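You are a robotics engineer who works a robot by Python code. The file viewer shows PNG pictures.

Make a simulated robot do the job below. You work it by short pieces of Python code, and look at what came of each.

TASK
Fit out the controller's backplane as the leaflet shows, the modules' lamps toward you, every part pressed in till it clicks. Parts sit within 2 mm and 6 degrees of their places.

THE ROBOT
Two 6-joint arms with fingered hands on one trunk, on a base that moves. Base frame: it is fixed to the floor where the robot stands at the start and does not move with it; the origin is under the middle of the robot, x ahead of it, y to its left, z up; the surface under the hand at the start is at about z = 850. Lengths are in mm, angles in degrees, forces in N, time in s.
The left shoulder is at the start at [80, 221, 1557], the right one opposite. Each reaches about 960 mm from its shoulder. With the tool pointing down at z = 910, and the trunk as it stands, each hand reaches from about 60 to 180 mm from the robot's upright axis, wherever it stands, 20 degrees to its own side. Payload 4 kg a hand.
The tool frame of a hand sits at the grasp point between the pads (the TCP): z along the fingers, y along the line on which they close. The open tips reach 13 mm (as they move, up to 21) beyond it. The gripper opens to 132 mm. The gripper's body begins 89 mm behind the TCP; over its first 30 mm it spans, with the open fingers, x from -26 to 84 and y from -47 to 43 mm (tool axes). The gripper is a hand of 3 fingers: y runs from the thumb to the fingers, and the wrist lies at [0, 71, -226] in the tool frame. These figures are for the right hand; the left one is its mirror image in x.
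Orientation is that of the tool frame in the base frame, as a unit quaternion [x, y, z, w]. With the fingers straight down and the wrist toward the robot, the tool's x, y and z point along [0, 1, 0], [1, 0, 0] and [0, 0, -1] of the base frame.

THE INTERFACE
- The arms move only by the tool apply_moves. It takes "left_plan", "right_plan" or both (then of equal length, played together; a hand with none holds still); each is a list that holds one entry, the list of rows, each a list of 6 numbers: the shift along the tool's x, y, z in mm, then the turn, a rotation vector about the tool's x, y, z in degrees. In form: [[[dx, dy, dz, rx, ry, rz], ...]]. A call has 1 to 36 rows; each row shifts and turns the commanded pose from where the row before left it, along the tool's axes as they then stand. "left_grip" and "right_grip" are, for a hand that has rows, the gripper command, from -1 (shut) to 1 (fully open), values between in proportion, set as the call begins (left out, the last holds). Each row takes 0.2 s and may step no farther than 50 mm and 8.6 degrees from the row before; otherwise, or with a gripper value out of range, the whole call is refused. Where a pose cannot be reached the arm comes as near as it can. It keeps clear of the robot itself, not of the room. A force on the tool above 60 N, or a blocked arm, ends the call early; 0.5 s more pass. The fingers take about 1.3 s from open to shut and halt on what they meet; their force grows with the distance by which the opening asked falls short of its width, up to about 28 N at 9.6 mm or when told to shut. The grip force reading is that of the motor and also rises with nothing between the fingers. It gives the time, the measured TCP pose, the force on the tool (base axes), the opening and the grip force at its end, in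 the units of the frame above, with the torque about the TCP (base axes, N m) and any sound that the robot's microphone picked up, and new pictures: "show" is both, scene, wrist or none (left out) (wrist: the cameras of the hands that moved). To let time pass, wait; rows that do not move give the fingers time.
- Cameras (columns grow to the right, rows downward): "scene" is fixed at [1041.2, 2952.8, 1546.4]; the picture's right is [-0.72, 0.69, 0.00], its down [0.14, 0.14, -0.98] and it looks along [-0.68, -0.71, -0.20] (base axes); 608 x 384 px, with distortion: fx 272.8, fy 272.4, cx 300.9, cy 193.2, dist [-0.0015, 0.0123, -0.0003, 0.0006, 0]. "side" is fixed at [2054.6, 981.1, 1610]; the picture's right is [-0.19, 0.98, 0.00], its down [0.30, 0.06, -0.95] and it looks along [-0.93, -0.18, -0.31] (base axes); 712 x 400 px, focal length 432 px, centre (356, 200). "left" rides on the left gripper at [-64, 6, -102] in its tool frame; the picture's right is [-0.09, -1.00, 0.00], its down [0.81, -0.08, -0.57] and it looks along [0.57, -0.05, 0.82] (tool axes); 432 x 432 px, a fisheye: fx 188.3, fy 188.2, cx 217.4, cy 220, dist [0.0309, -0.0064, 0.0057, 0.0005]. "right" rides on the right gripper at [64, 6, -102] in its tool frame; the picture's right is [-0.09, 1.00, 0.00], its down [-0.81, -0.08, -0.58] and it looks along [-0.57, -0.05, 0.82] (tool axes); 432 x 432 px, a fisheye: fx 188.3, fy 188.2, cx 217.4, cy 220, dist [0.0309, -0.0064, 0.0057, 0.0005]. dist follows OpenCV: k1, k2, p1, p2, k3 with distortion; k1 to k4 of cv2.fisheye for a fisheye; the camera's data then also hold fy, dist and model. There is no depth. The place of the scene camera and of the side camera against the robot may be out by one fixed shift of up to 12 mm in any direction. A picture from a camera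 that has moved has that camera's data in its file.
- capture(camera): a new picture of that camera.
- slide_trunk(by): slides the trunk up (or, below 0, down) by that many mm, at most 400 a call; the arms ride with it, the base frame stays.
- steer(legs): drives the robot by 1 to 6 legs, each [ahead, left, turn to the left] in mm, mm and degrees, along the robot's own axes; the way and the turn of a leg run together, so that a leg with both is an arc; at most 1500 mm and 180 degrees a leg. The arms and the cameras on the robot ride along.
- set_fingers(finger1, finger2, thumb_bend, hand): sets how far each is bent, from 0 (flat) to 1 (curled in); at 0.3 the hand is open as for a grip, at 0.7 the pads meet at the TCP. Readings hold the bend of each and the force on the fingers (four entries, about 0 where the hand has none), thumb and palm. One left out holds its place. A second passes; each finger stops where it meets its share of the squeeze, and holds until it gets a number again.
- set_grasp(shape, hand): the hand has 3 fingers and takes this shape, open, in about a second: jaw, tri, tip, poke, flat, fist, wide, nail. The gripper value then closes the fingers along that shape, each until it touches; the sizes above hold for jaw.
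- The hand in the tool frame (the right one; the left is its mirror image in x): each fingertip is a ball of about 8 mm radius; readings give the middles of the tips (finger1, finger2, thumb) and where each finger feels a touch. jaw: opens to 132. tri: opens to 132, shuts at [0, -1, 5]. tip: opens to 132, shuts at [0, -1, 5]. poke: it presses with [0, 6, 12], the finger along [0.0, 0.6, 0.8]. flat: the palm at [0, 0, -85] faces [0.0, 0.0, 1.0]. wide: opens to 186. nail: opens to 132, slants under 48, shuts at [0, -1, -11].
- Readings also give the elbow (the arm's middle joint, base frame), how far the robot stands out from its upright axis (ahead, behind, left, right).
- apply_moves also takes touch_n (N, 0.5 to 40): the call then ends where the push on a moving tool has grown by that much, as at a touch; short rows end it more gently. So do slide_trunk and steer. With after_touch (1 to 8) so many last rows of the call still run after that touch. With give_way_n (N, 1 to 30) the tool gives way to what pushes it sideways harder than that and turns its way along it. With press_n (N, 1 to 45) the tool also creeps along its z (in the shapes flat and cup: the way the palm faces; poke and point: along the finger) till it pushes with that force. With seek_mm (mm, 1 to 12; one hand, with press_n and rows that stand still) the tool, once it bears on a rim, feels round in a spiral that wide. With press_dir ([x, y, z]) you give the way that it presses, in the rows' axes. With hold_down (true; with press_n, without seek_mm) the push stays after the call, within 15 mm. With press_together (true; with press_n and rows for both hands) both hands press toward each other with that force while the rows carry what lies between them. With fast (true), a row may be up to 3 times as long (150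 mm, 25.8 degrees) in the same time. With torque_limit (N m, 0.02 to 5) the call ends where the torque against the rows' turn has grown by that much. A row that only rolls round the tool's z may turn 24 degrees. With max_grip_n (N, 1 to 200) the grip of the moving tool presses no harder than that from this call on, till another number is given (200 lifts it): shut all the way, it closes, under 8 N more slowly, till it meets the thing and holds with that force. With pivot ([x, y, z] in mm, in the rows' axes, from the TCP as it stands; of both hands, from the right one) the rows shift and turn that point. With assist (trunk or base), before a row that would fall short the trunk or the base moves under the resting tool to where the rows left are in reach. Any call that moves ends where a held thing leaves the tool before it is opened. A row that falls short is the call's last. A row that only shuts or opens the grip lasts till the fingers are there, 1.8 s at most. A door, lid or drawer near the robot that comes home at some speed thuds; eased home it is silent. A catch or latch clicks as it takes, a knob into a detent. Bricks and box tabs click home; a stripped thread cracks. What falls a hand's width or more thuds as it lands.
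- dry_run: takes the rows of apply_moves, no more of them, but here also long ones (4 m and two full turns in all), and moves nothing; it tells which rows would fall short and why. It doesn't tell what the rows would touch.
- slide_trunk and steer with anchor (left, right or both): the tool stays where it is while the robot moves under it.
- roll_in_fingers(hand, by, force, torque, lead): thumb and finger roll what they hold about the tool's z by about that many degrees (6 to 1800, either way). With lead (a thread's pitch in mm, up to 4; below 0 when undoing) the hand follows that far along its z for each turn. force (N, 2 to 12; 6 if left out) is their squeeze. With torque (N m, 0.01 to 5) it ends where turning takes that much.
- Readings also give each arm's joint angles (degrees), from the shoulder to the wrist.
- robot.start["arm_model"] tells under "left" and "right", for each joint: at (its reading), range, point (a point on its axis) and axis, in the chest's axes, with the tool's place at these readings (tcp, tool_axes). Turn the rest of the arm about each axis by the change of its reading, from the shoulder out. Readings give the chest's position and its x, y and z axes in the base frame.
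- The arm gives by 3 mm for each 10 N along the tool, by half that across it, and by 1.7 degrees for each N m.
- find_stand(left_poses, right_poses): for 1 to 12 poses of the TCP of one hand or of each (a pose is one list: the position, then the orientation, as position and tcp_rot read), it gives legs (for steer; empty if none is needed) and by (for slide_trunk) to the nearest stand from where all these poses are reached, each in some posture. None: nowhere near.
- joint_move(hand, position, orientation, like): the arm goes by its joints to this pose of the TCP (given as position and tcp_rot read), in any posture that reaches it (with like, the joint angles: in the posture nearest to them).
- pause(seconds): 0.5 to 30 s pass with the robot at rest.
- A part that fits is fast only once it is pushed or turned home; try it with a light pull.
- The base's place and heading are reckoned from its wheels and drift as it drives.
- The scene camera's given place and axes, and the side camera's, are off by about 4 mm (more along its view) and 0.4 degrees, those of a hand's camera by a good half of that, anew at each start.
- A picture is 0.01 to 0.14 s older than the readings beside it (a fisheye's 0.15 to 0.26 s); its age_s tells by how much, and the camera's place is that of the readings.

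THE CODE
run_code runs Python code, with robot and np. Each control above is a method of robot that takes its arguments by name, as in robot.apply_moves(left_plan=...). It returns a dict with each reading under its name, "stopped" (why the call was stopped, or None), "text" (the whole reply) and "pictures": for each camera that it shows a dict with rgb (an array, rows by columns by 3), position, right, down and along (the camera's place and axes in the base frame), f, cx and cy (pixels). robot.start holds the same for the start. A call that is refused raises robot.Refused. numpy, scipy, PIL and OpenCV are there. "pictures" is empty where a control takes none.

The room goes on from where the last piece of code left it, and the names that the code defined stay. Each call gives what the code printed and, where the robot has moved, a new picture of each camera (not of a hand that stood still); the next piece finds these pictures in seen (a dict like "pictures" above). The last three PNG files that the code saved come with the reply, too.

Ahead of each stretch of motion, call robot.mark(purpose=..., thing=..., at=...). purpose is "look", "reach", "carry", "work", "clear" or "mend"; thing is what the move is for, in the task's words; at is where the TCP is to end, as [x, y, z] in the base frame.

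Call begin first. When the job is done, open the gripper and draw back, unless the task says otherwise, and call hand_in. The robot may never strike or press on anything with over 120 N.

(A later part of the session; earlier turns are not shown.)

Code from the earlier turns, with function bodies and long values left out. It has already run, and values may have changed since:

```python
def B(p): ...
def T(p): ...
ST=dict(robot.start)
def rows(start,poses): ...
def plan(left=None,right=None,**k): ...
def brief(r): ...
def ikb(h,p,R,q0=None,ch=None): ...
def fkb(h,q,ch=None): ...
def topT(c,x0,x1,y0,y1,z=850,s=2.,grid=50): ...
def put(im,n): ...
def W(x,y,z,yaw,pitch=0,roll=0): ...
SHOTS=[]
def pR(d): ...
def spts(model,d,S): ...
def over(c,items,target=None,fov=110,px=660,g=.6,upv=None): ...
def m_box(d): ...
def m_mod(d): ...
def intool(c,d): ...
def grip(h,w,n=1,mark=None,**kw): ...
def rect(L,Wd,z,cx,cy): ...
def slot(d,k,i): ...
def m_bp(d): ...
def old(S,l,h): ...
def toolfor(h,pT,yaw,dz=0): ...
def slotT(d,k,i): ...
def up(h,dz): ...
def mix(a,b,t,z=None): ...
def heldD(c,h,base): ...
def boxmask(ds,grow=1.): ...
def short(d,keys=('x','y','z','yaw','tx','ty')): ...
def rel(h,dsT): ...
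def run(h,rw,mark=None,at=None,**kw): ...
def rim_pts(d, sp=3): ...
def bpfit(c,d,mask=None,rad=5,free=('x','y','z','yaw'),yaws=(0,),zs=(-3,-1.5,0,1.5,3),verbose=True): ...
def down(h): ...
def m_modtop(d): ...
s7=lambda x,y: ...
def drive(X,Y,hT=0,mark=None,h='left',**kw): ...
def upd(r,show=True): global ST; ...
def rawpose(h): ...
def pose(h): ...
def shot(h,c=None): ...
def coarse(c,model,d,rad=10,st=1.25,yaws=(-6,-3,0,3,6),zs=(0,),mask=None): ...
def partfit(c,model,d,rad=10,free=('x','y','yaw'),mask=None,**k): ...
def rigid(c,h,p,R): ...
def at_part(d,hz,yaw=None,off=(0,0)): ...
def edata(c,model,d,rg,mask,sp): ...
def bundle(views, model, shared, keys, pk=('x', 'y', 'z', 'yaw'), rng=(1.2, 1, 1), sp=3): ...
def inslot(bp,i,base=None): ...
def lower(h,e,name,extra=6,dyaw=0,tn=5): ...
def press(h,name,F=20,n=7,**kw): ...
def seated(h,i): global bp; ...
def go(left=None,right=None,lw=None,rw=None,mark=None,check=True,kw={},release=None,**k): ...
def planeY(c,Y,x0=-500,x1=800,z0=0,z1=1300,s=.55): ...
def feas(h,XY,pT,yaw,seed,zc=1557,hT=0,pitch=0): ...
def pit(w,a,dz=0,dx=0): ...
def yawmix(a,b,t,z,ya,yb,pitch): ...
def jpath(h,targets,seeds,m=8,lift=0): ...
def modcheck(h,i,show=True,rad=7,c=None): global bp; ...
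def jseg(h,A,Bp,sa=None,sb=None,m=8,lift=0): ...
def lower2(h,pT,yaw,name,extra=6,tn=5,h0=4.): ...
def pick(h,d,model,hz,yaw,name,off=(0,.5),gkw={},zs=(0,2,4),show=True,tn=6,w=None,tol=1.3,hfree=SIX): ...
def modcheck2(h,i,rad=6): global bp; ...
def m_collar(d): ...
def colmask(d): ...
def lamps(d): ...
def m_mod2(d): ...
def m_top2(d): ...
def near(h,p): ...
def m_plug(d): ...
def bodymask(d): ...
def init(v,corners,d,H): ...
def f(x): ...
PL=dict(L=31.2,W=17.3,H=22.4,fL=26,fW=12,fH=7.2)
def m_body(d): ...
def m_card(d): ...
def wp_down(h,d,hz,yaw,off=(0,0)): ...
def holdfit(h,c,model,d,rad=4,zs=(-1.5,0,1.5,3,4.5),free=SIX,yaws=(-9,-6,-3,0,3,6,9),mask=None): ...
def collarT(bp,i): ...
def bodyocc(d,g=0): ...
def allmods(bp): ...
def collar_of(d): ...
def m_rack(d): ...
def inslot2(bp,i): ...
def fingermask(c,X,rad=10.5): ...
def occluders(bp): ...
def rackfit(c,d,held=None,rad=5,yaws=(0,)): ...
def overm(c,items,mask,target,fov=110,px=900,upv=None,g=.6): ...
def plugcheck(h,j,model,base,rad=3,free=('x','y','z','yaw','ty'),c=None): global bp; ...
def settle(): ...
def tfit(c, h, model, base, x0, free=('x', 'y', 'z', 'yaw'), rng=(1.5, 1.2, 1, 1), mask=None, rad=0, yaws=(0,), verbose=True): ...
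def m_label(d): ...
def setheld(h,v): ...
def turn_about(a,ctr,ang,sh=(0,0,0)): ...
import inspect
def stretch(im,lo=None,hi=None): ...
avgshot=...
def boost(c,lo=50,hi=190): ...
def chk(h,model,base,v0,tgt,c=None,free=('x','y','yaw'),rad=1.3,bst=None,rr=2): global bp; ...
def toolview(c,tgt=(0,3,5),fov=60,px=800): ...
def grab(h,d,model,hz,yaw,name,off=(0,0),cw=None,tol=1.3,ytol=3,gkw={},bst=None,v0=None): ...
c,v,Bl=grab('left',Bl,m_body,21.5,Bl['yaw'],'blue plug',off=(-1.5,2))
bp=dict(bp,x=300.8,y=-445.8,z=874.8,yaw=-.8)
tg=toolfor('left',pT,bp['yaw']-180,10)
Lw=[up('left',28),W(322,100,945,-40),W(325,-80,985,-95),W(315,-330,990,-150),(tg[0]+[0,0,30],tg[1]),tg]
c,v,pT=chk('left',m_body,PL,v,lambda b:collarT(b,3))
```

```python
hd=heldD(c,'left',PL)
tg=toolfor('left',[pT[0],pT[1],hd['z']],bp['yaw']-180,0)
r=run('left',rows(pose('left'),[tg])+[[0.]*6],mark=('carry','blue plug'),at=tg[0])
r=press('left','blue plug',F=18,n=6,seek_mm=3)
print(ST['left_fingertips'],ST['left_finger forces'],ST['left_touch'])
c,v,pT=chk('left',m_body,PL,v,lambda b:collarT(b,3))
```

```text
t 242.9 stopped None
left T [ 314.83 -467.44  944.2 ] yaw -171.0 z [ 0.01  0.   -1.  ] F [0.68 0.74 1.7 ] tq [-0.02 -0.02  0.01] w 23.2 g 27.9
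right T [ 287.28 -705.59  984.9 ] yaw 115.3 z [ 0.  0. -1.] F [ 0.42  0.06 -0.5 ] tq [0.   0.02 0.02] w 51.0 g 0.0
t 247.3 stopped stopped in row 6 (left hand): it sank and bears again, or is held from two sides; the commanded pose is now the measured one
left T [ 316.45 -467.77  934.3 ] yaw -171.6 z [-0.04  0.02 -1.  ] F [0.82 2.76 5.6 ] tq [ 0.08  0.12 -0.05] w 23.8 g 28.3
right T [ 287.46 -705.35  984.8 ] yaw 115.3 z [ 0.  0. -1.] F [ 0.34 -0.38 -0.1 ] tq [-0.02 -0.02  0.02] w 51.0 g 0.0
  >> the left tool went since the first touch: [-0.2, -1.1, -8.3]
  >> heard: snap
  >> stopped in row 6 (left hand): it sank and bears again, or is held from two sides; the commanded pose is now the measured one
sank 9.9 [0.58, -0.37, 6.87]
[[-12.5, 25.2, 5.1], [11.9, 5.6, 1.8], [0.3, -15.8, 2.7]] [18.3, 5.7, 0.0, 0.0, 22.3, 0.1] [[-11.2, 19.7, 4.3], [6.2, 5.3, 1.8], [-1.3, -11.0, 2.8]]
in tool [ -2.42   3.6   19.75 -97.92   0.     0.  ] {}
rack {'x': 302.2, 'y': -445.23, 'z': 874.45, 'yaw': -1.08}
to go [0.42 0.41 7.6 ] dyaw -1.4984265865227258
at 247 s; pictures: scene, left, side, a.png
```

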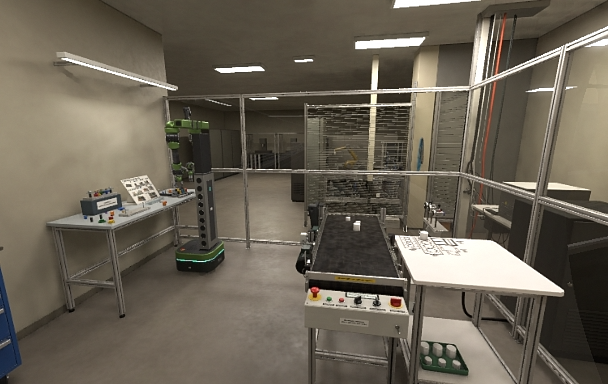

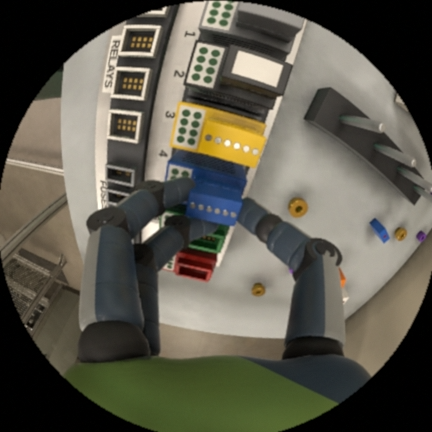

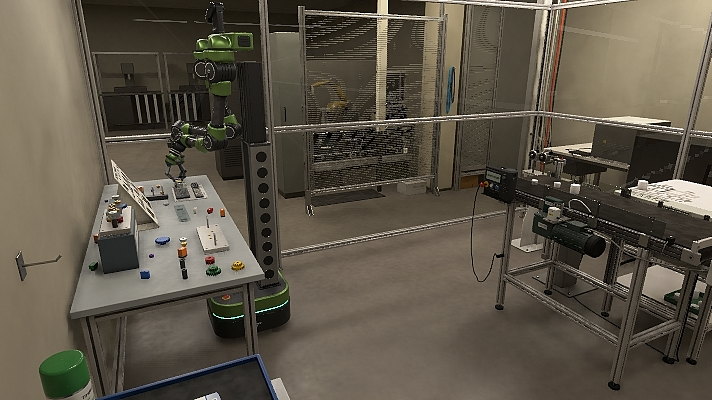

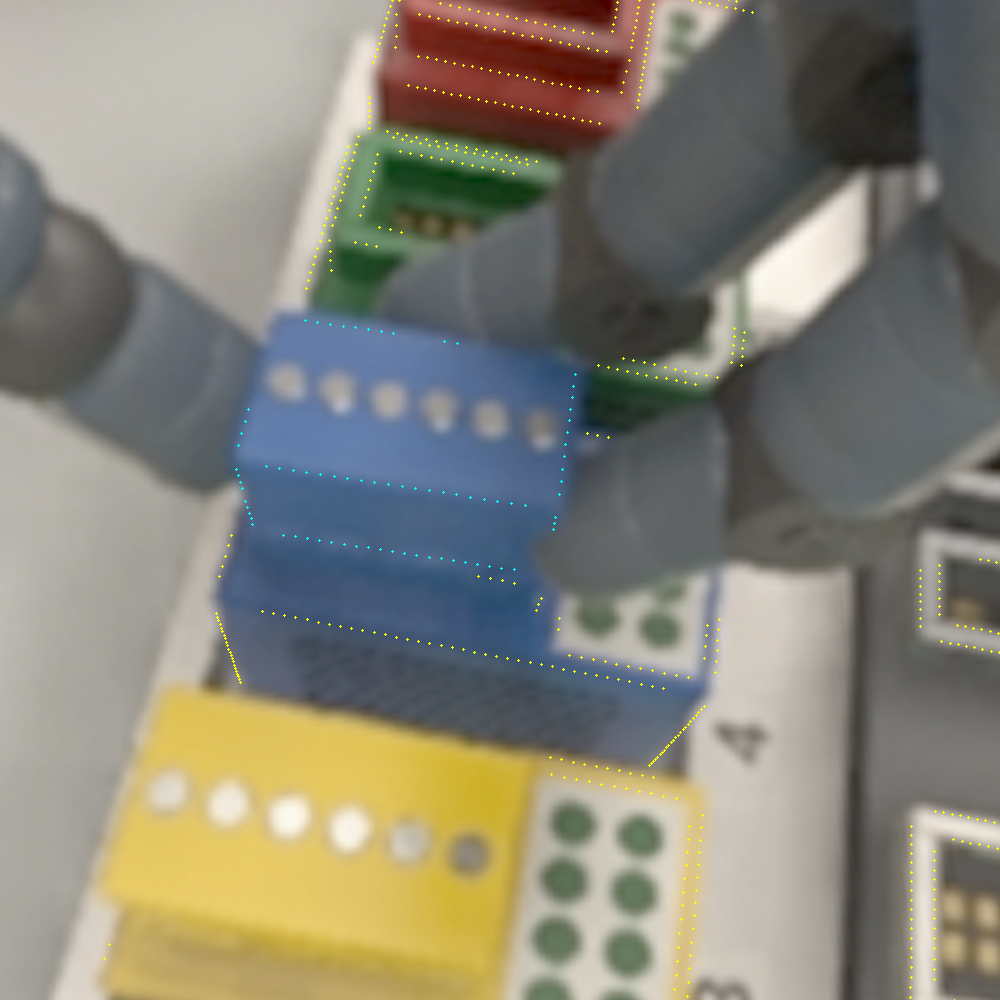

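```python
PLUGS=[0,1,2,3]
Rp=dict(PL,x=203,y=0,z=850,yaw=51)
a=up('left',35)
for yw in (-129,-120):
  Lw=[a,W(290,-330,985,-165),W(235,-100,965,-140),W(203,0,915,yw)]
  pl=plan(left=Lw+[W(203,0,871,yw)]);print(len(pl['left_plan'][0]),robot.dry_run(**pl)['text'])
cB=[s for s in SHOTS if abs(T(s['tool'][0])[1]-169)<3 and abs(s['tool'][0][2]-897)<2][0]
cS=[s for s in SHOTS[-14:] if abs(T(s['tool'][0])[1]+346)<3 and abs(s['tool'][0][2]-955)<2][0]
put(np.hstack([topT(cB,100,400,-150,150,z=865,s=2.2),topT(cS,100,400,-150,150,z=865,s=2.2)]),'a.png')
```

```text
16 left hand would fall short: row 15 (row 15: the arm would meet the robot's body; short by 4.0 mm and 0.0 degrees; no clear posture reaches the last pose from here; it does with the base 100.0 mm ahead and 0.0 to the left; it does with the tool turned by [-1.0, -15.0, 0.0] degrees about the base axes; with assist the robot looks for a place from which the rows are in reach)
left fingertips at the last pose, as now bent (base frame): [[97.0, -151.0, 863.0], [115.0, -176.0, 867.0], [137.0, -165.0, 866.0]]
16 every row is in reach
left fingertips at the last pose, as now bent (base frame): [[95.0, -155.0, 863.0], [117.0, -177.0, 867.0], [137.0, -162.0, 866.0]]
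at 247 s; pictures: scene, side, a.png
```

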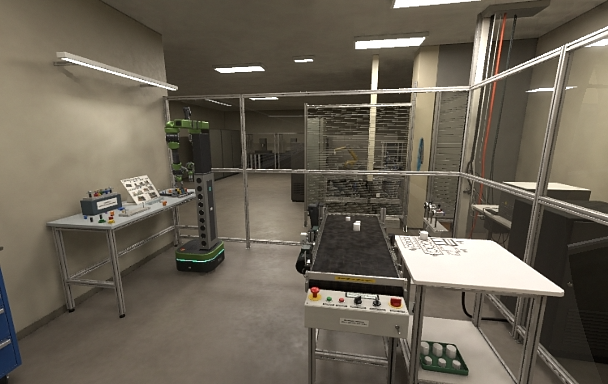

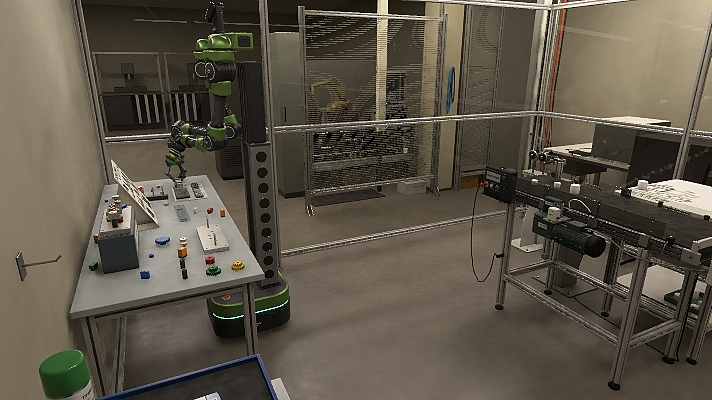

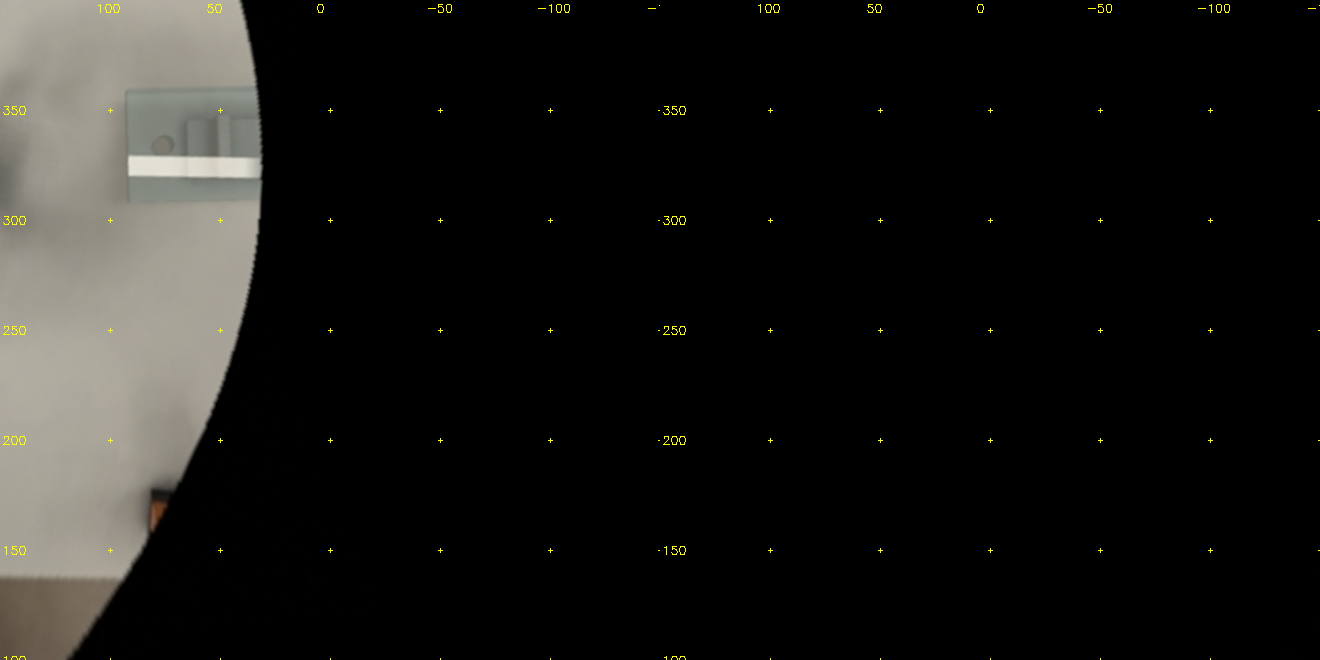

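```python
r=go(left=[up('left',32)],lw=50,release='left',mark=('clear','blue plug'),step=15)
r=go(left=[W(295,-330,990,-160),W(240,-100,965,-132),W(203,0,912,-120)],mark=('reach','red plug'))
settle();c=avgshot('left')
Rp=partfit(c,m_body,Rp,15,yaws=(-8,-4,0,4,8));print(intool(c,Rp)[0])
put(over(c,[(m_body,Rp)],fov=110),'a.png')
put(topT(c,100,400,-180,150,z=865,s=2.4),'b.png');cRp=c
```

```text
t 249.2 stopped None
left T [ 315.15 -468.18  968.9 ] yaw -171.8 z [-0.04  0.01 -1.  ] F [-0.14 -1.02 -1.2 ] tq [0.01 0.03 0.  ] w 50.1 g 0.1
right T [ 287.22 -705.67  984.9 ] yaw 115.3 z [ 0.  0. -1.] F [-0.42  0.44 -0.5 ] tq [ 0.04 -0.02 -0.01] w 51.0 g 0.1
t 253.2 stopped None
left T [204.24   0.07 911.  ] yaw -120.2 z [ 0. -0. -1.] F [-0.02  0.14 -0.6 ] tq [-0.01 -0.04 -0.03] w 50.1 g 0.1
right T [ 286.42 -705.57  985.8 ] yaw 115.3 z [ 0.  0. -1.] F [-0.76 -0.18  0.6 ] tq [-0.01 -0.03 -0.03] w 51.0 g 0.1
fit {'x': 201.78, 'y': -11.17, 'z': 850.0, 'yaw': 50.66}
[ 3.79 10.75 60.69]
at 254 s; pictures: scene, left, side, a.png, b.png
```

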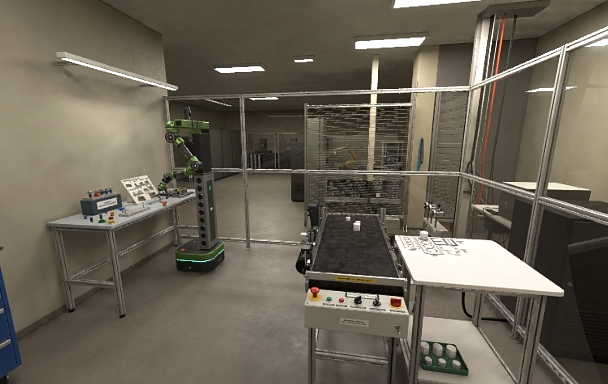

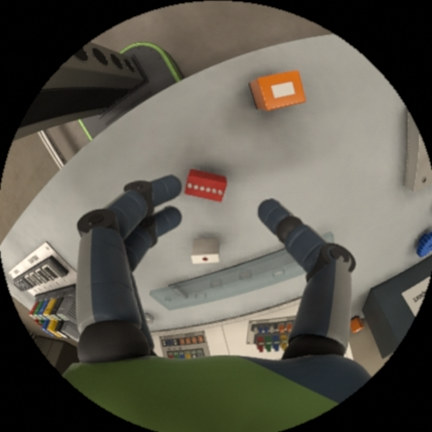

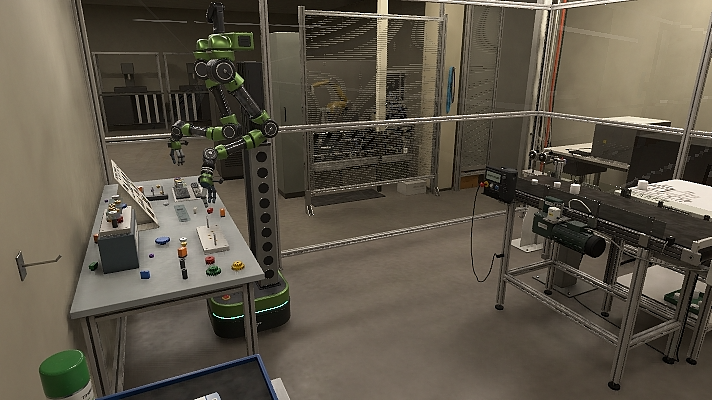

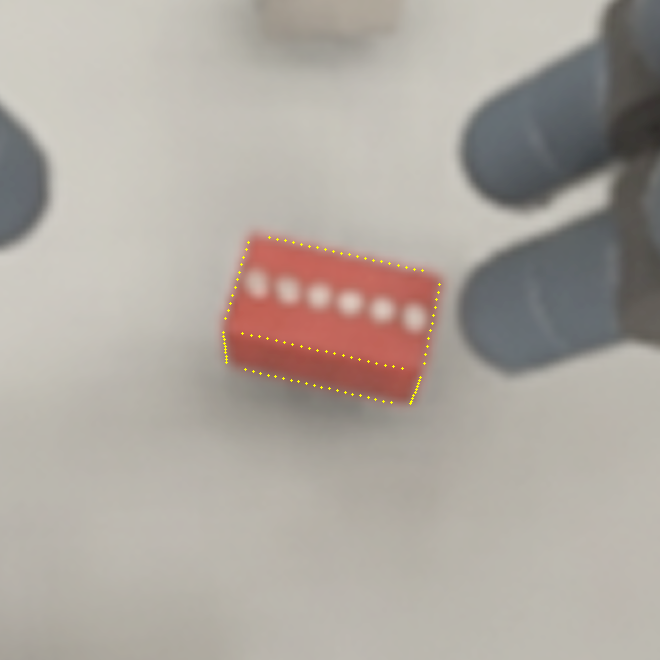

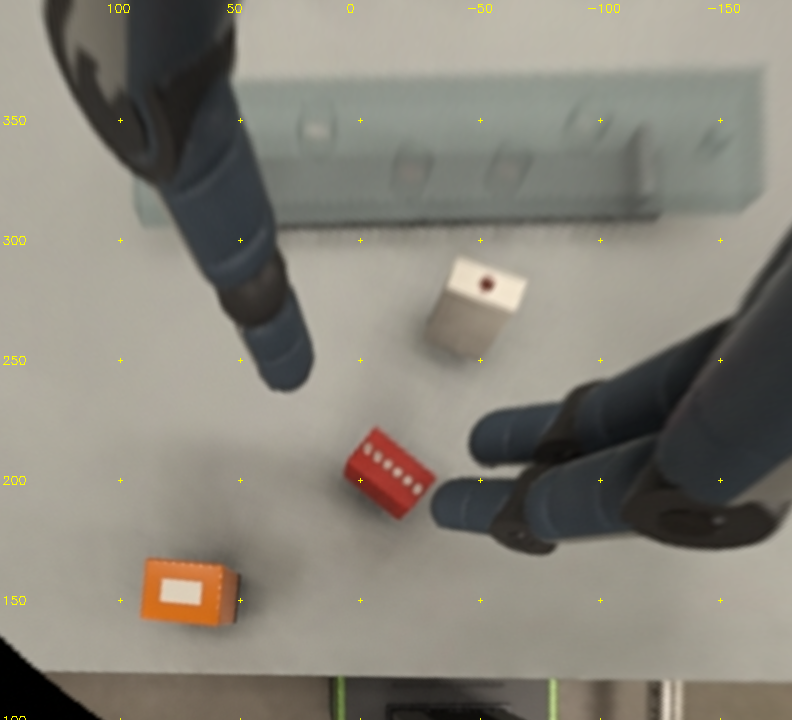

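```python
def grab(h,d,model,hz,yaw,name,off=(0,0),cw=None,tol=1.3,ytol=3,gkw={},bst=None,v0=None,w=None):
    tg=at_part(d,hz,yaw,off);a=pose(h)
    wps=[tg] if np.linalg.norm((a[0]-tg[0])[:2])<3.5 else [mix(a,tg,1,a[0][2]-.4*(a[0][2]-tg[0][2])),tg]
    r=go(**{h:wps,h[0]+'w':w},mark=('reach',name),step=10,kw=dict(touch_n=6))
    if not r or r['stopped']: return None,None,d
    settle();c=avgshot(h);d=partfit(boost(c,*bst) if bst else c,model,d,3,('x','y','yaw'),yaws=(0,),st=1);o=intool(c,d)[0];print('before closing',o)
    if np.abs(o[:2]-off).max()>7:
        put(over(c,[(model,d)],fov=120),'a.png');return None,None,d
    if abs(o[0]-off[0])>tol or abs(o[1]-off[1])>ytol:
        run(h,[[float(o[0]-off[0]),float(o[1]-off[1]),0,0,0,0]],mark=('reach',name))
    grip(h,cw,**gkw);settle();c=avgshot(h)
    v0=list(v0 or [off[0],off[1]+1,None,-90,0,0])
    if v0[2] is None: v0[2]=o[2]-2
    v,hh,cu,dd=tfit(boost(c,*bst) if bst else c,h,model,d,v0,free=('x','y','yaw'),rad=3.6,yaws=(-9,-6,-3,0,3,6,9));setheld(h,v)
    put(over(c,[(model,heldD(c,h,d))],fov=80),'a.png');print(ST[h+'_fingertips'],ST[h+'_finger forces'],ST.get(h+'_touch'))
    return c,v,d
c,v,Rp=grab('left',Rp,m_body,21.5,-122,'red plug',off=(-2,3),v0=[-2.3,4.5,None,-97,0,0])
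```

```text
t 255.9 stopped None
left T [205.41 -10.55 872.4 ] yaw -122.0 z [ 0.  0. -1.] F [1.04 0.22 0.1 ] tq [ 0.02 -0.   -0.01] w 50.1 g 0.0
right T [ 286.32 -705.37  985.9 ] yaw 115.3 z [ 0.  0. -1.] F [0.48 0.14 0.  ] tq [ 0.03  0.02 -0.03] w 51.0 g 0.1
fit {'x': 201.96, 'y': -10.78, 'z': 850.0, 'yaw': 50.79}
before closing [-2.37  1.35 22.33]
t 258.0 stopped None
left T [205.35 -10.63 872.4 ] yaw -122.0 z [ 0.  0. -1.] F [0.  0.  0.4] tq [ 0.02 -0.04 -0.01] w 23.2 g 0.0
right T [ 286.26 -705.45  985.8 ] yaw 115.3 z [ 0.  0. -1.] F [-0.42 -0.06  0.5 ] tq [-0.02 -0.02 -0.01] w 51.0 g 0.0
[[-11.2, 22.7, 6.2], [11.8, 13.7, 4.5], [0.0, -24.6, 3.7]] [0.4, 0.5, 0.0, 0.1, 0.7, 0.1] [[-10.1, 15.2, 6.3], [3.8, 11.3, 5.5], [-0.5, -15.8, 3.8]]
in tool [ -3.91  -0.24  20.33 -99.63   0.     0.  ] {}
[[-12.2, 22.4, 5.3], [12.4, 6.5, 6.1], [0.8, -23.2, 4.4]] [1.2, 0.6, 0.0, 0.0, 1.6, 0.0] [[-9.7, 14.6, 5.7], [4.3, 5.9, 5.9], [-2.1, -16.3, 4.5]]
at 259 s; pictures: scene, left, side, a.png
```

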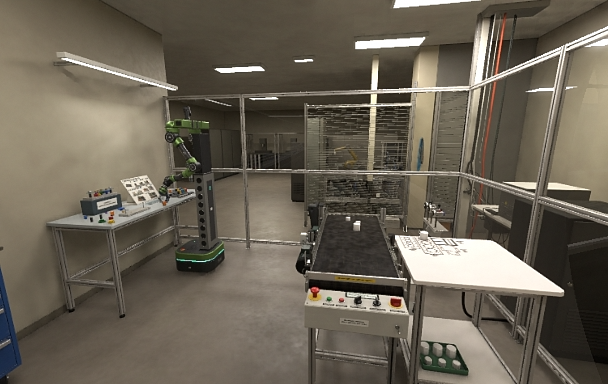

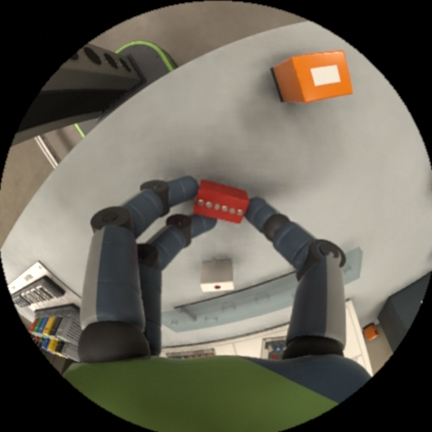

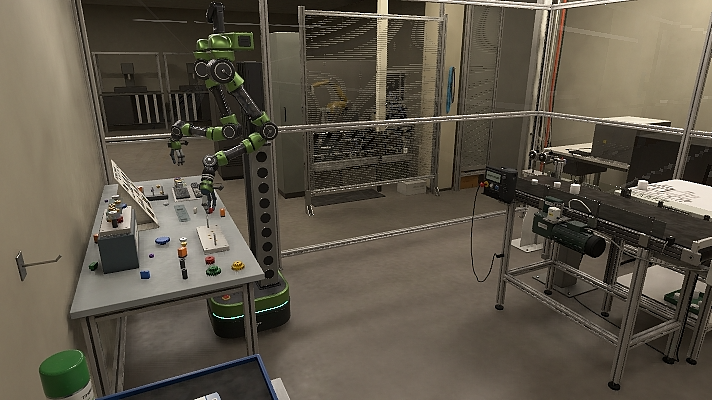

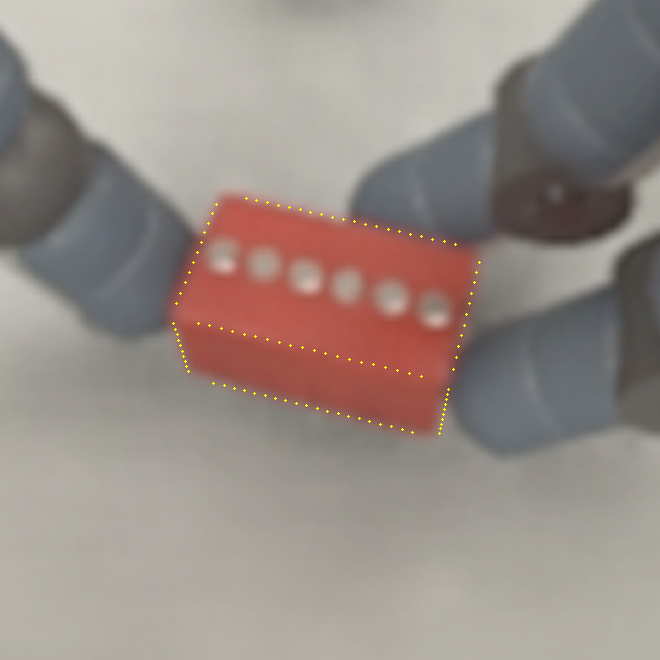

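```python
r=upd(robot.pause(seconds=.8),False);brief(r);print(ST['left_fingertips'],ST['left_finger forces'],ST['left_touch'])
c=avgshot('left')
v,hh,cu,dd=tfit(c,'left',m_body,PL,[-3,2.5,20.3,-98,0,0],free=('x','y','yaw'),rad=3.6,yaws=(-6,-3,0,3,6));setheld('left',v)
put(over(c,[(m_body,heldD(c,'left',PL))],fov=80),'a.png')
```

```text
t 259.4 stopped None
left T [205.35 -10.63 872.2 ] yaw -122.0 z [ 0.  0. -1.] F [-0.24 -0.82  0.1 ] tq [0.04 0.02 0.01] w 20.4 g 19.5
right T [ 286.32 -705.37  985.8 ] yaw 115.3 z [ 0.  0. -1.] F [ 0.56  1.08 -0.7 ] tq [ 0.01  0.02 -0.02] w 51.0 g 0.1
[[-11.9, 22.2, 5.1], [12.0, 0.4, 1.7], [0.8, -18.6, 1.1]] [13.1, 4.1, 0.1, 0.0, 14.9, 0.0] [[-9.7, 18.9, 5.2], [6.2, -1.3, 3.4], [-0.9, -13.6, 3.2]]
in tool [  -3.57    2.2    20.3  -105.34    0.      0.  ] {}
at 259 s; pictures: scene, side, a.png
```

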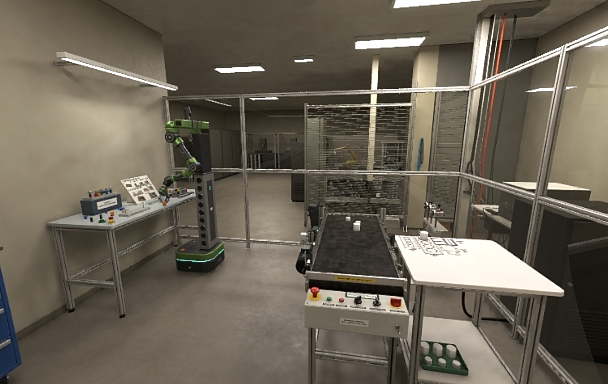

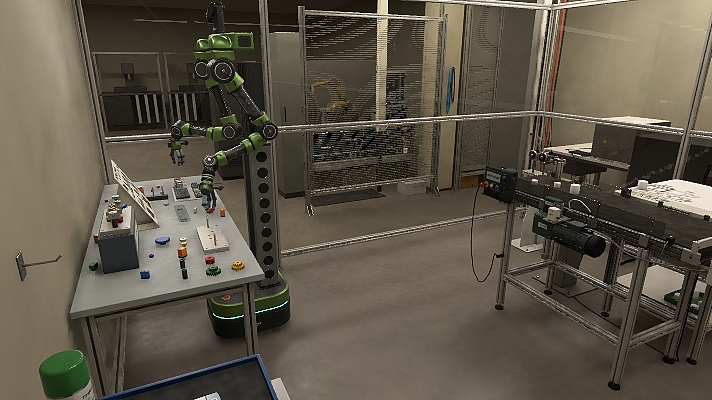

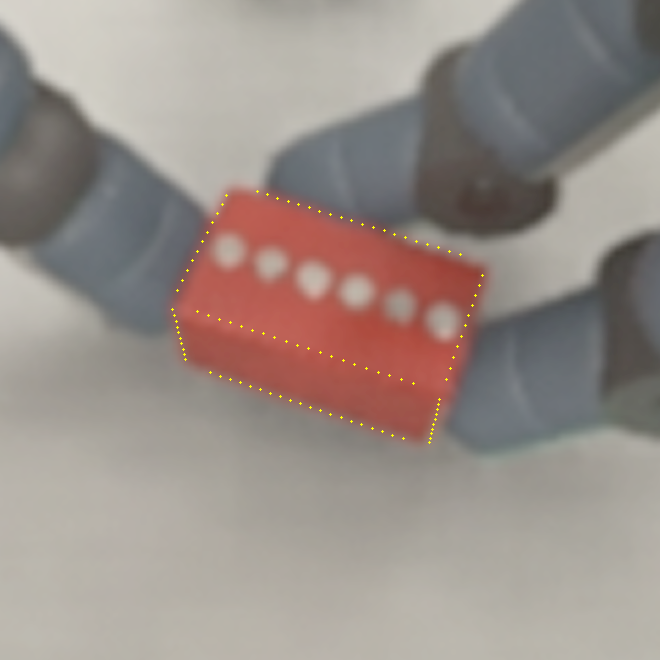

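```python
bp=dict(bp,x=300.9,y=-445.6,z=874.8,yaw=-.85)
pT=collarT(bp,5);tg=toolfor('left',pT,bp['yaw']-180,10)
Lw=[up('left',35),W(225,-100,965,-132),W(270,-330,992,-150),W(300,-490,992,-162),(tg[0]+[0,0,26],tg[1]),tg]
r=go(left=Lw,mark=('carry','red plug'))
if r:
    settle();settle();print(ST['left_fingertips'],ST['left_finger forces'],ST['left_touch'])
    c,v,pT=chk('left',m_body,PL,v,lambda b:collarT(b,5),rr=4,rad=2.5)
```

```text
NOT MOVED left hand would fall short: row 15, 16, 17 (row 15: the arm would meet the other arm; short by 7.0 mm and 0.0 degrees; the last pose is in reach with the trunk moved by -100.0 mm; with assist the robot looks for a place from which the rows are in reach)
left fingertips at the last pose, as now bent (base frame): [[-262.0, -554.0, 948.0], [-259.0, -587.0, 951.0], [-236.0, -590.0, 951.0]]
at 259 s; pictures: scene, side
```

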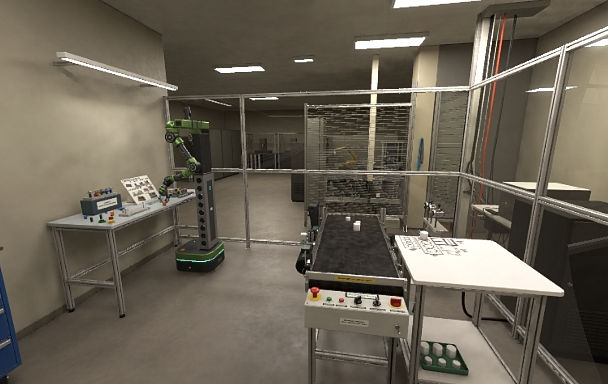

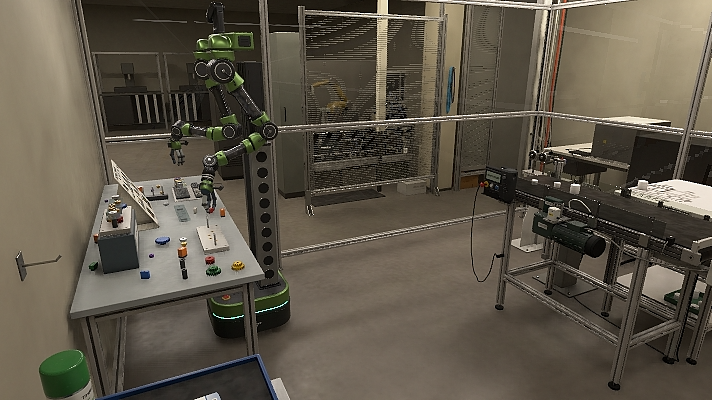

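```python
print(T(np.array(ST['right_elbow'])),ST['right_joint angles'])
for Rw in ([W(300,-745,985,105)],[W(330,-745,985,95)],[W(350,-730,985,90)],[W(330,-770,985,100)],[W(420,-720,975,100)]):
    pl=plan(left=Lw,right=Rw);t=robot.dry_run(**pl)['text'];print(T(Rw[0][0]),t.split('\n')[0][:200])
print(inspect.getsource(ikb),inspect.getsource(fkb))
```

```text
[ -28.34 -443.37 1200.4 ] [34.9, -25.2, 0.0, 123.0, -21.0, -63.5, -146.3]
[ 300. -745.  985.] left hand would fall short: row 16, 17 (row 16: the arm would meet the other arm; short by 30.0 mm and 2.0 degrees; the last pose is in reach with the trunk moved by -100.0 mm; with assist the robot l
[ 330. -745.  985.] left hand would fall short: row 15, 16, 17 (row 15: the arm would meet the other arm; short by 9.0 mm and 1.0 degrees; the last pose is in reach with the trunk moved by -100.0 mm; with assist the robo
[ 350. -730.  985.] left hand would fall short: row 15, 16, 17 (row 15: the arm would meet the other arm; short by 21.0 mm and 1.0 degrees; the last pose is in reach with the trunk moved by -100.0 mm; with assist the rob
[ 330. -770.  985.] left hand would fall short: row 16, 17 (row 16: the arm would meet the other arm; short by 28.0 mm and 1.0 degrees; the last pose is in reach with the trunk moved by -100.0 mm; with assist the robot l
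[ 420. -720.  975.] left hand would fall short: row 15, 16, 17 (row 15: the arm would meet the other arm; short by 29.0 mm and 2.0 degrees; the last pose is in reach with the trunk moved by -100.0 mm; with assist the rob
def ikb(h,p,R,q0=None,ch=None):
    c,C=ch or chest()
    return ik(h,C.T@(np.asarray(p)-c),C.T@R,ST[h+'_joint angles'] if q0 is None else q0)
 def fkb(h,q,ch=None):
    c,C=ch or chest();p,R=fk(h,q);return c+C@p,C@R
at 259 s; pictures: scene, side
```

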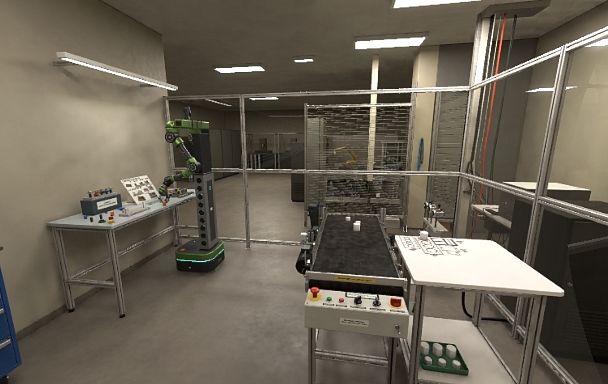

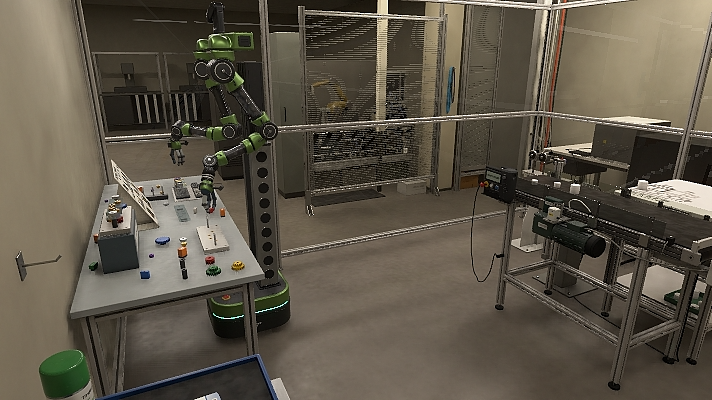

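```python
for Rw in ([W(230,-750,985,100)],[W(200,-750,985,90)],[W(200,-770,985,80)],[W(160,-750,985,85)],[W(250,-760,985,60)],[W(120,-740,985,80)]):
    pl=plan(left=Lw,right=Rw);t=robot.dry_run(**pl)['text'];q,e=ikb('right',*Rw[-1]);print(T(Rw[0][0]),q.round(),t.split('\n')[0][:150])
```

```text
[ 230. -750.  985.] [  48.  -25.    0.  123.  -22.  -64. -145.] right hand would fall short: row 15 (row 15: the arm would meet the robot's body; short by 4.0 mm and 1.0 degrees; the last pose is in reach with the 
[ 200. -750.  985.] [  52.  -27.    0.  124.  -26.  -66. -138.] left hand would fall short: row 16 (row 16: the arm would meet the other arm; short by 28.0 mm and 1.0 degrees; the last pose is in reach with the tru
[ 200. -770.  985.] [  53.  -23.    0.  122.  -30.  -72. -130.] every row is in reach
[ 160. -750.  985.] [  60.  -30.    0.  126.  -25.  -64. -140.] left hand would fall short: row 16 (row 16: the arm would meet the other arm; short by 36.0 mm and 2.0 degrees; the last pose is in reach with the tru
[ 250. -760.  985.] [  41.  -15.    0.  116.  -39.  -92. -105.] left hand would fall short: row 16, 17 (row 16: the arm would meet the other arm; short by 16.0 mm and 1.0 degrees; the last pose is in reach with the
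[ 120. -740.  985.] [  69.  -34.    0.  128.  -23.  -60. -143.] left hand would fall short: row 16 (row 16: the arm would meet the other arm; short by 31.0 mm and 2.0 degrees; the last pose is in reach with the tru
at 259 s; pictures: scene, side
```

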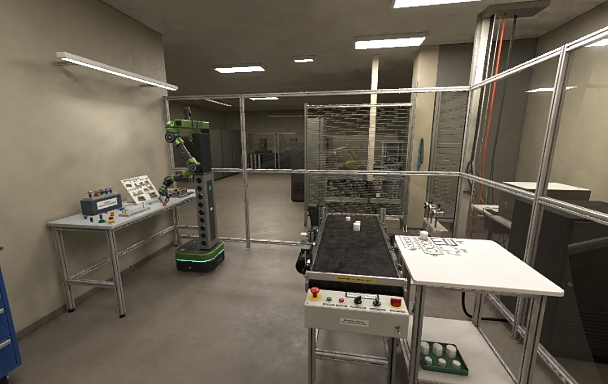

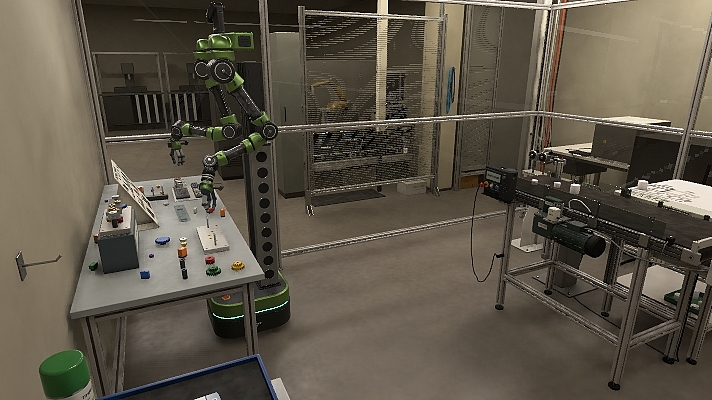

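```python
ex=[(tg[0]+B([-8,-12,-20]),tg[1])]
for Rw in ([W(200,-770,985,80)],[W(190,-785,985,75)],[W(190,-785,985,60)],[W(150,-785,985,60)],[W(170,-785,1020,70)],[W(170,-785,950,70)],[W(150,-775,985,45)]):
    pl=plan(left=Lw+ex,right=Rw);t=robot.dry_run(**pl)['text'];q,e=ikb('right',*Rw[-1]);print(T(Rw[0][0]),q.round(),t.split('\n')[0][:150])
```

```text
[ 200. -770.  985.] [  53.  -23.    0.  122.  -30.  -72. -130.] every row is in reach
[ 190. -785.  985.] [  56.  -22.    0.  121.  -31.  -73. -128.] every row is in reach
[ 190. -785.  985.] [  54.  -19.    0.  119.  -37.  -83. -114.] every row is in reach
[ 150. -785.  985.] [  61.  -23.    0.  121.  -34.  -78. -120.] right hand would fall short: row 6, 7, 8 (row 6: the arm would meet the robot's body; short by 3.0 mm and 1.0 degrees; another posture of the arm reac
[ 170. -785. 1020.] [  59.  -22.    0.  127.  -31.  -79. -130.] every row is in reach
[ 170. -785.  950.] [  59.  -22.    0.  115.  -33.  -69. -123.] every row is in reach
[ 150. -775.  985.] [  59.  -21.    0.  120.  -39.  -89. -106.] every row is in reach
at 259 s; pictures: scene, side
```

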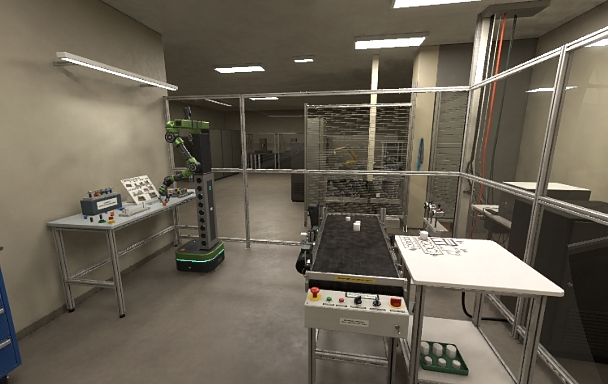

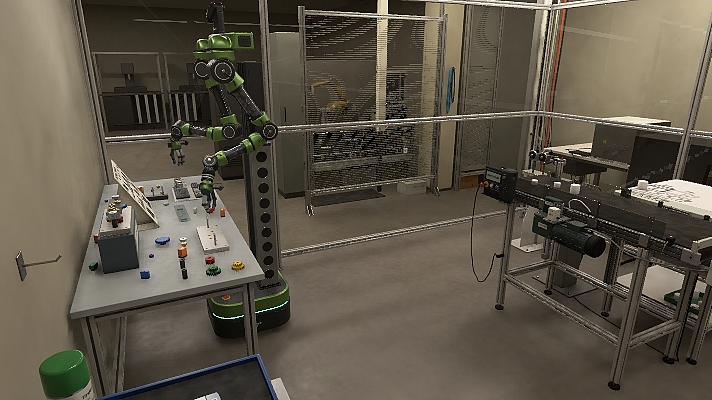

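```python
r=go(left=Lw,right=[W(190,-782,985,70)],mark=('carry','red plug','left'))
if r:
    settle();settle();print(ST['left_fingertips'],ST['left_finger forces'],ST['left_touch'])
    c,v,pT=chk('left',m_body,PL,v,lambda b:collarT(b,5),rr=4,rad=2.5)
```

```text
t 263.3 stopped None
left T [ 315.05 -548.28  953.2 ] yaw -165.3 z [-0.  0. -1.] F [-1.  -0.5 -0.3] tq [0.01 0.02 0.02] w 17.5 g 19.9
right T [ 192.27 -781.01  984.4 ] yaw 69.9 z [-0.01  0.01 -1.  ] F [ 0.02 -0.14 -0.1 ] tq [ 0.01 -0.01  0.  ] w 51.0 g 0.2
[[-11.9, 22.2, 5.1], [12.6, 0.0, 3.7], [0.0, -18.3, 3.1]] [17.5, 4.0, 0.1, 0.0, 16.4, 0.1] [[-10.2, 18.1, 5.2], [6.5, -0.2, 4.4], [-0.6, -13.0, 2.4]]
in tool [  -4.47    2.63   20.3  -106.37    0.      0.  ] {}
rack {'x': 301.58, 'y': -446.18, 'z': 875.24, 'yaw': -0.78}
to go [ -1.96   0.49 -10.15] dyaw 0.8621421928893653
at 264 s; pictures: scene, right, left, side, a.png
```

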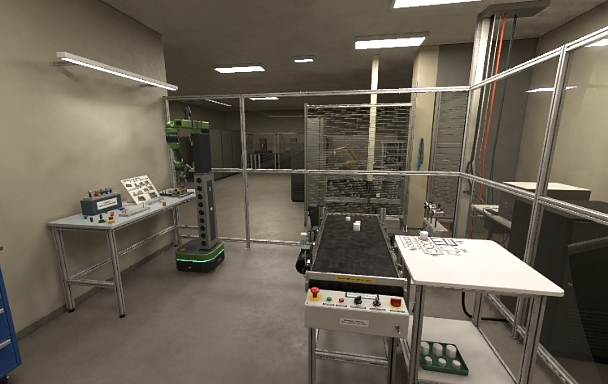

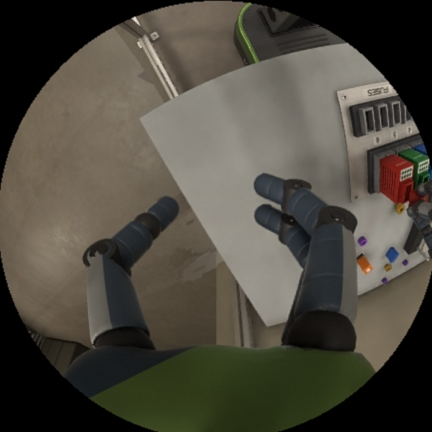

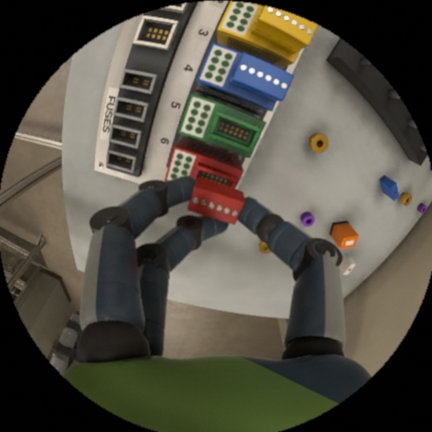

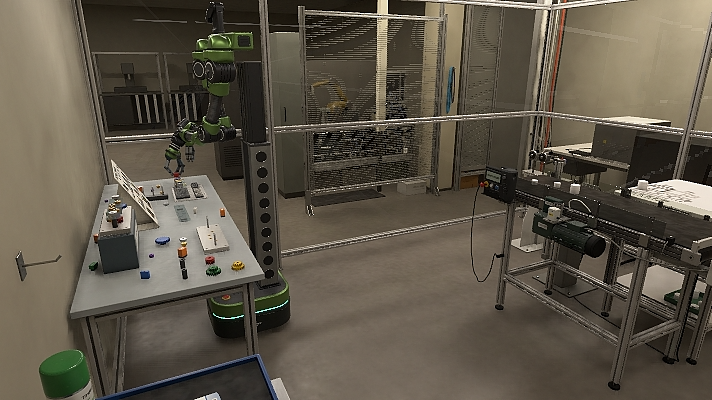

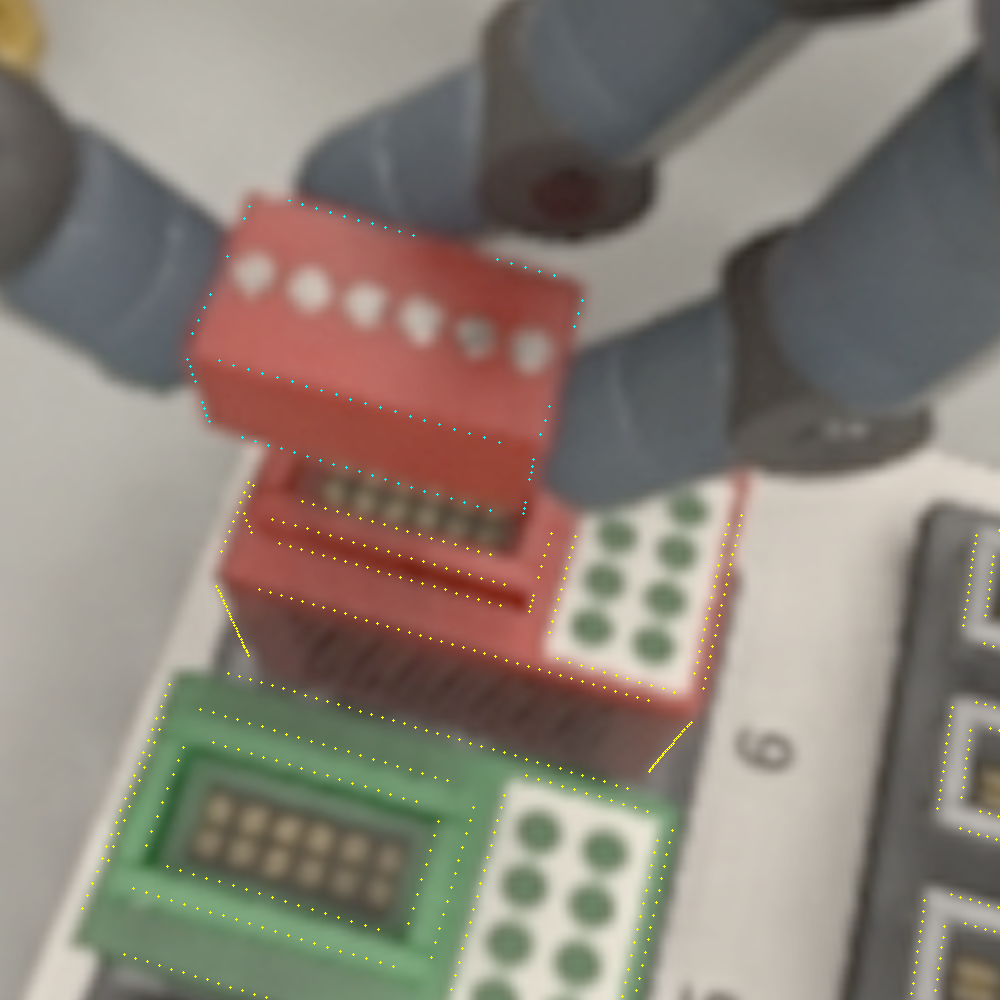

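```python
def insert(h,model,base,v,pT,tgt,pyaw,name,F=18,seek=3,bst=None,extra=6,dopress=True):
    r=lower2(h,pT,bp['yaw']+pyaw,name,extra=extra,tn=4,h0=3)
    settle();c,v,pT=chk(h,model,base,v,tgt,bst=bst)
    hd=heldD(c,h,base);e=pT-[hd['x'],hd['y'],hd['z']];dy=(bp['yaw']-hd['yaw']+90)%180-90
    if np.hypot(*e[:2])>4.5 or abs(e[2])>6 or not dopress: return c,v,pT,None
    if e[2]>2.2:
        r=press(h,name,F=F+2,n=7)
    else:
        if np.hypot(*e[:2])>1.0 or abs(dy)>1.2:
            tg=toolfor(h,[pT[0],pT[1],hd['z']],bp['yaw']+pyaw,0)
            run(h,rows(pose(h),[tg])+[[0.]*6],mark=('carry',name),at=tg[0])
        r=press(h,name,F=F,n=6,seek_mm=seek)
    print(ST[h+'_fingertips'],ST[h+'_finger forces'],ST.get(h+'_touch'))
    c,v,pT=chk(h,model,base,v,tgt,bst=bst)
    return c,v,pT,r
c,v,pT,r=insert('left',m_body,PL,v,pT,lambda b:collarT(b,5),-180,'red plug')
```

```text
t 266.0 stopped stopped in row 6 (left hand): the force on the tool changed by as much as was asked; the commanded pose now lies on the row's line, as far along as the tool got
left T [ 312.19 -549.26  944.1 ] yaw -164.8 z [-0.  0. -1.] F [ 0.62  0.16 -0.3 ] tq [-0.01 -0.01 -0.05] w 17.7 g 26.9
right T [ 190.64 -783.03  983.6 ] yaw 69.9 z [-0.01  0.01 -1.  ] F [-0.5  0.5 -0.5] tq [-0.01 -0.03  0.  ] w 51.0 g 0.1
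  >> stopped in row 6 (left hand): the force on the tool changed by as much as was asked; the commanded pose now lies on the row's line, as far along as the tool got
went down 9.9 of gap 10.1
in tool [  -4.12    2.75   20.3  -104.45    0.      0.  ] {}
rack {'x': 301.38, 'y': -445.07, 'z': 874.23, 'yaw': -0.76}
to go [ 1.23  0.03 -1.23] dyaw -1.5232755689963824
t 267.5 stopped None
left T [ 312.13 -548.84  944.4 ] yaw -166.1 z [ 0.01 -0.   -1.  ] F [-1.8 -1.4 -0.1] tq [-0.02  0.    0.01] w 17.8 g 19.5
right T [ 190.28 -783.01  983.7 ] yaw 69.9 z [-0.01  0.01 -1.  ] F [ 0.38  0.34 -0.1 ] tq [-0.   -0.02  0.04] w 51.0 g 0.0
t 272.9 stopped stopped in row 6 (left hand): it sank and bears again, or is held from two sides; the commanded pose is now the measured one
left T [ 313.35 -550.88  934.8 ] yaw -166.6 z [-0.02  0.04 -1.  ] F [-0.62  1.34  5.2 ] tq [0.03 0.18 0.  ] w 18.5 g 27.8
right T [ 190.44 -783.13  983.6 ] yaw 69.9 z [-0.01  0.01 -1.  ] F [-0.04  0.28  0.7 ] tq [-0.02 -0.03  0.03] w 51.0 g 0.0
  >> the left tool went since the first touch: [0.2, -1.9, -6.4]
  >> heard: snap
  >> stopped in row 6 (left hand): it sank and bears again, or is held from two sides; the commanded pose is now the measured one
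sank 9.6 [-0.4, -1.31, 7.15]
[[-12.1, 24.2, 5.3], [11.6, -0.5, 3.0], [0.3, -17.3, 2.3]] [19.1, 9.9, 0.1, 0.0, 23.1, 0.1] [[-10.2, 18.5, 4.9], [6.0, -2.7, 6.0], [-0.9, -11.0, 1.5]]
in tool [  -4.38    3.65   20.3  -102.65    0.      0.  ] {}
rack {'x': 301.03, 'y': -446.12, 'z': 874.92, 'yaw': -0.73}
to go [ 0.95 -0.41  7.56] dyaw -1.4567195954693943
at 273 s; pictures: scene, left, side, a.png
```

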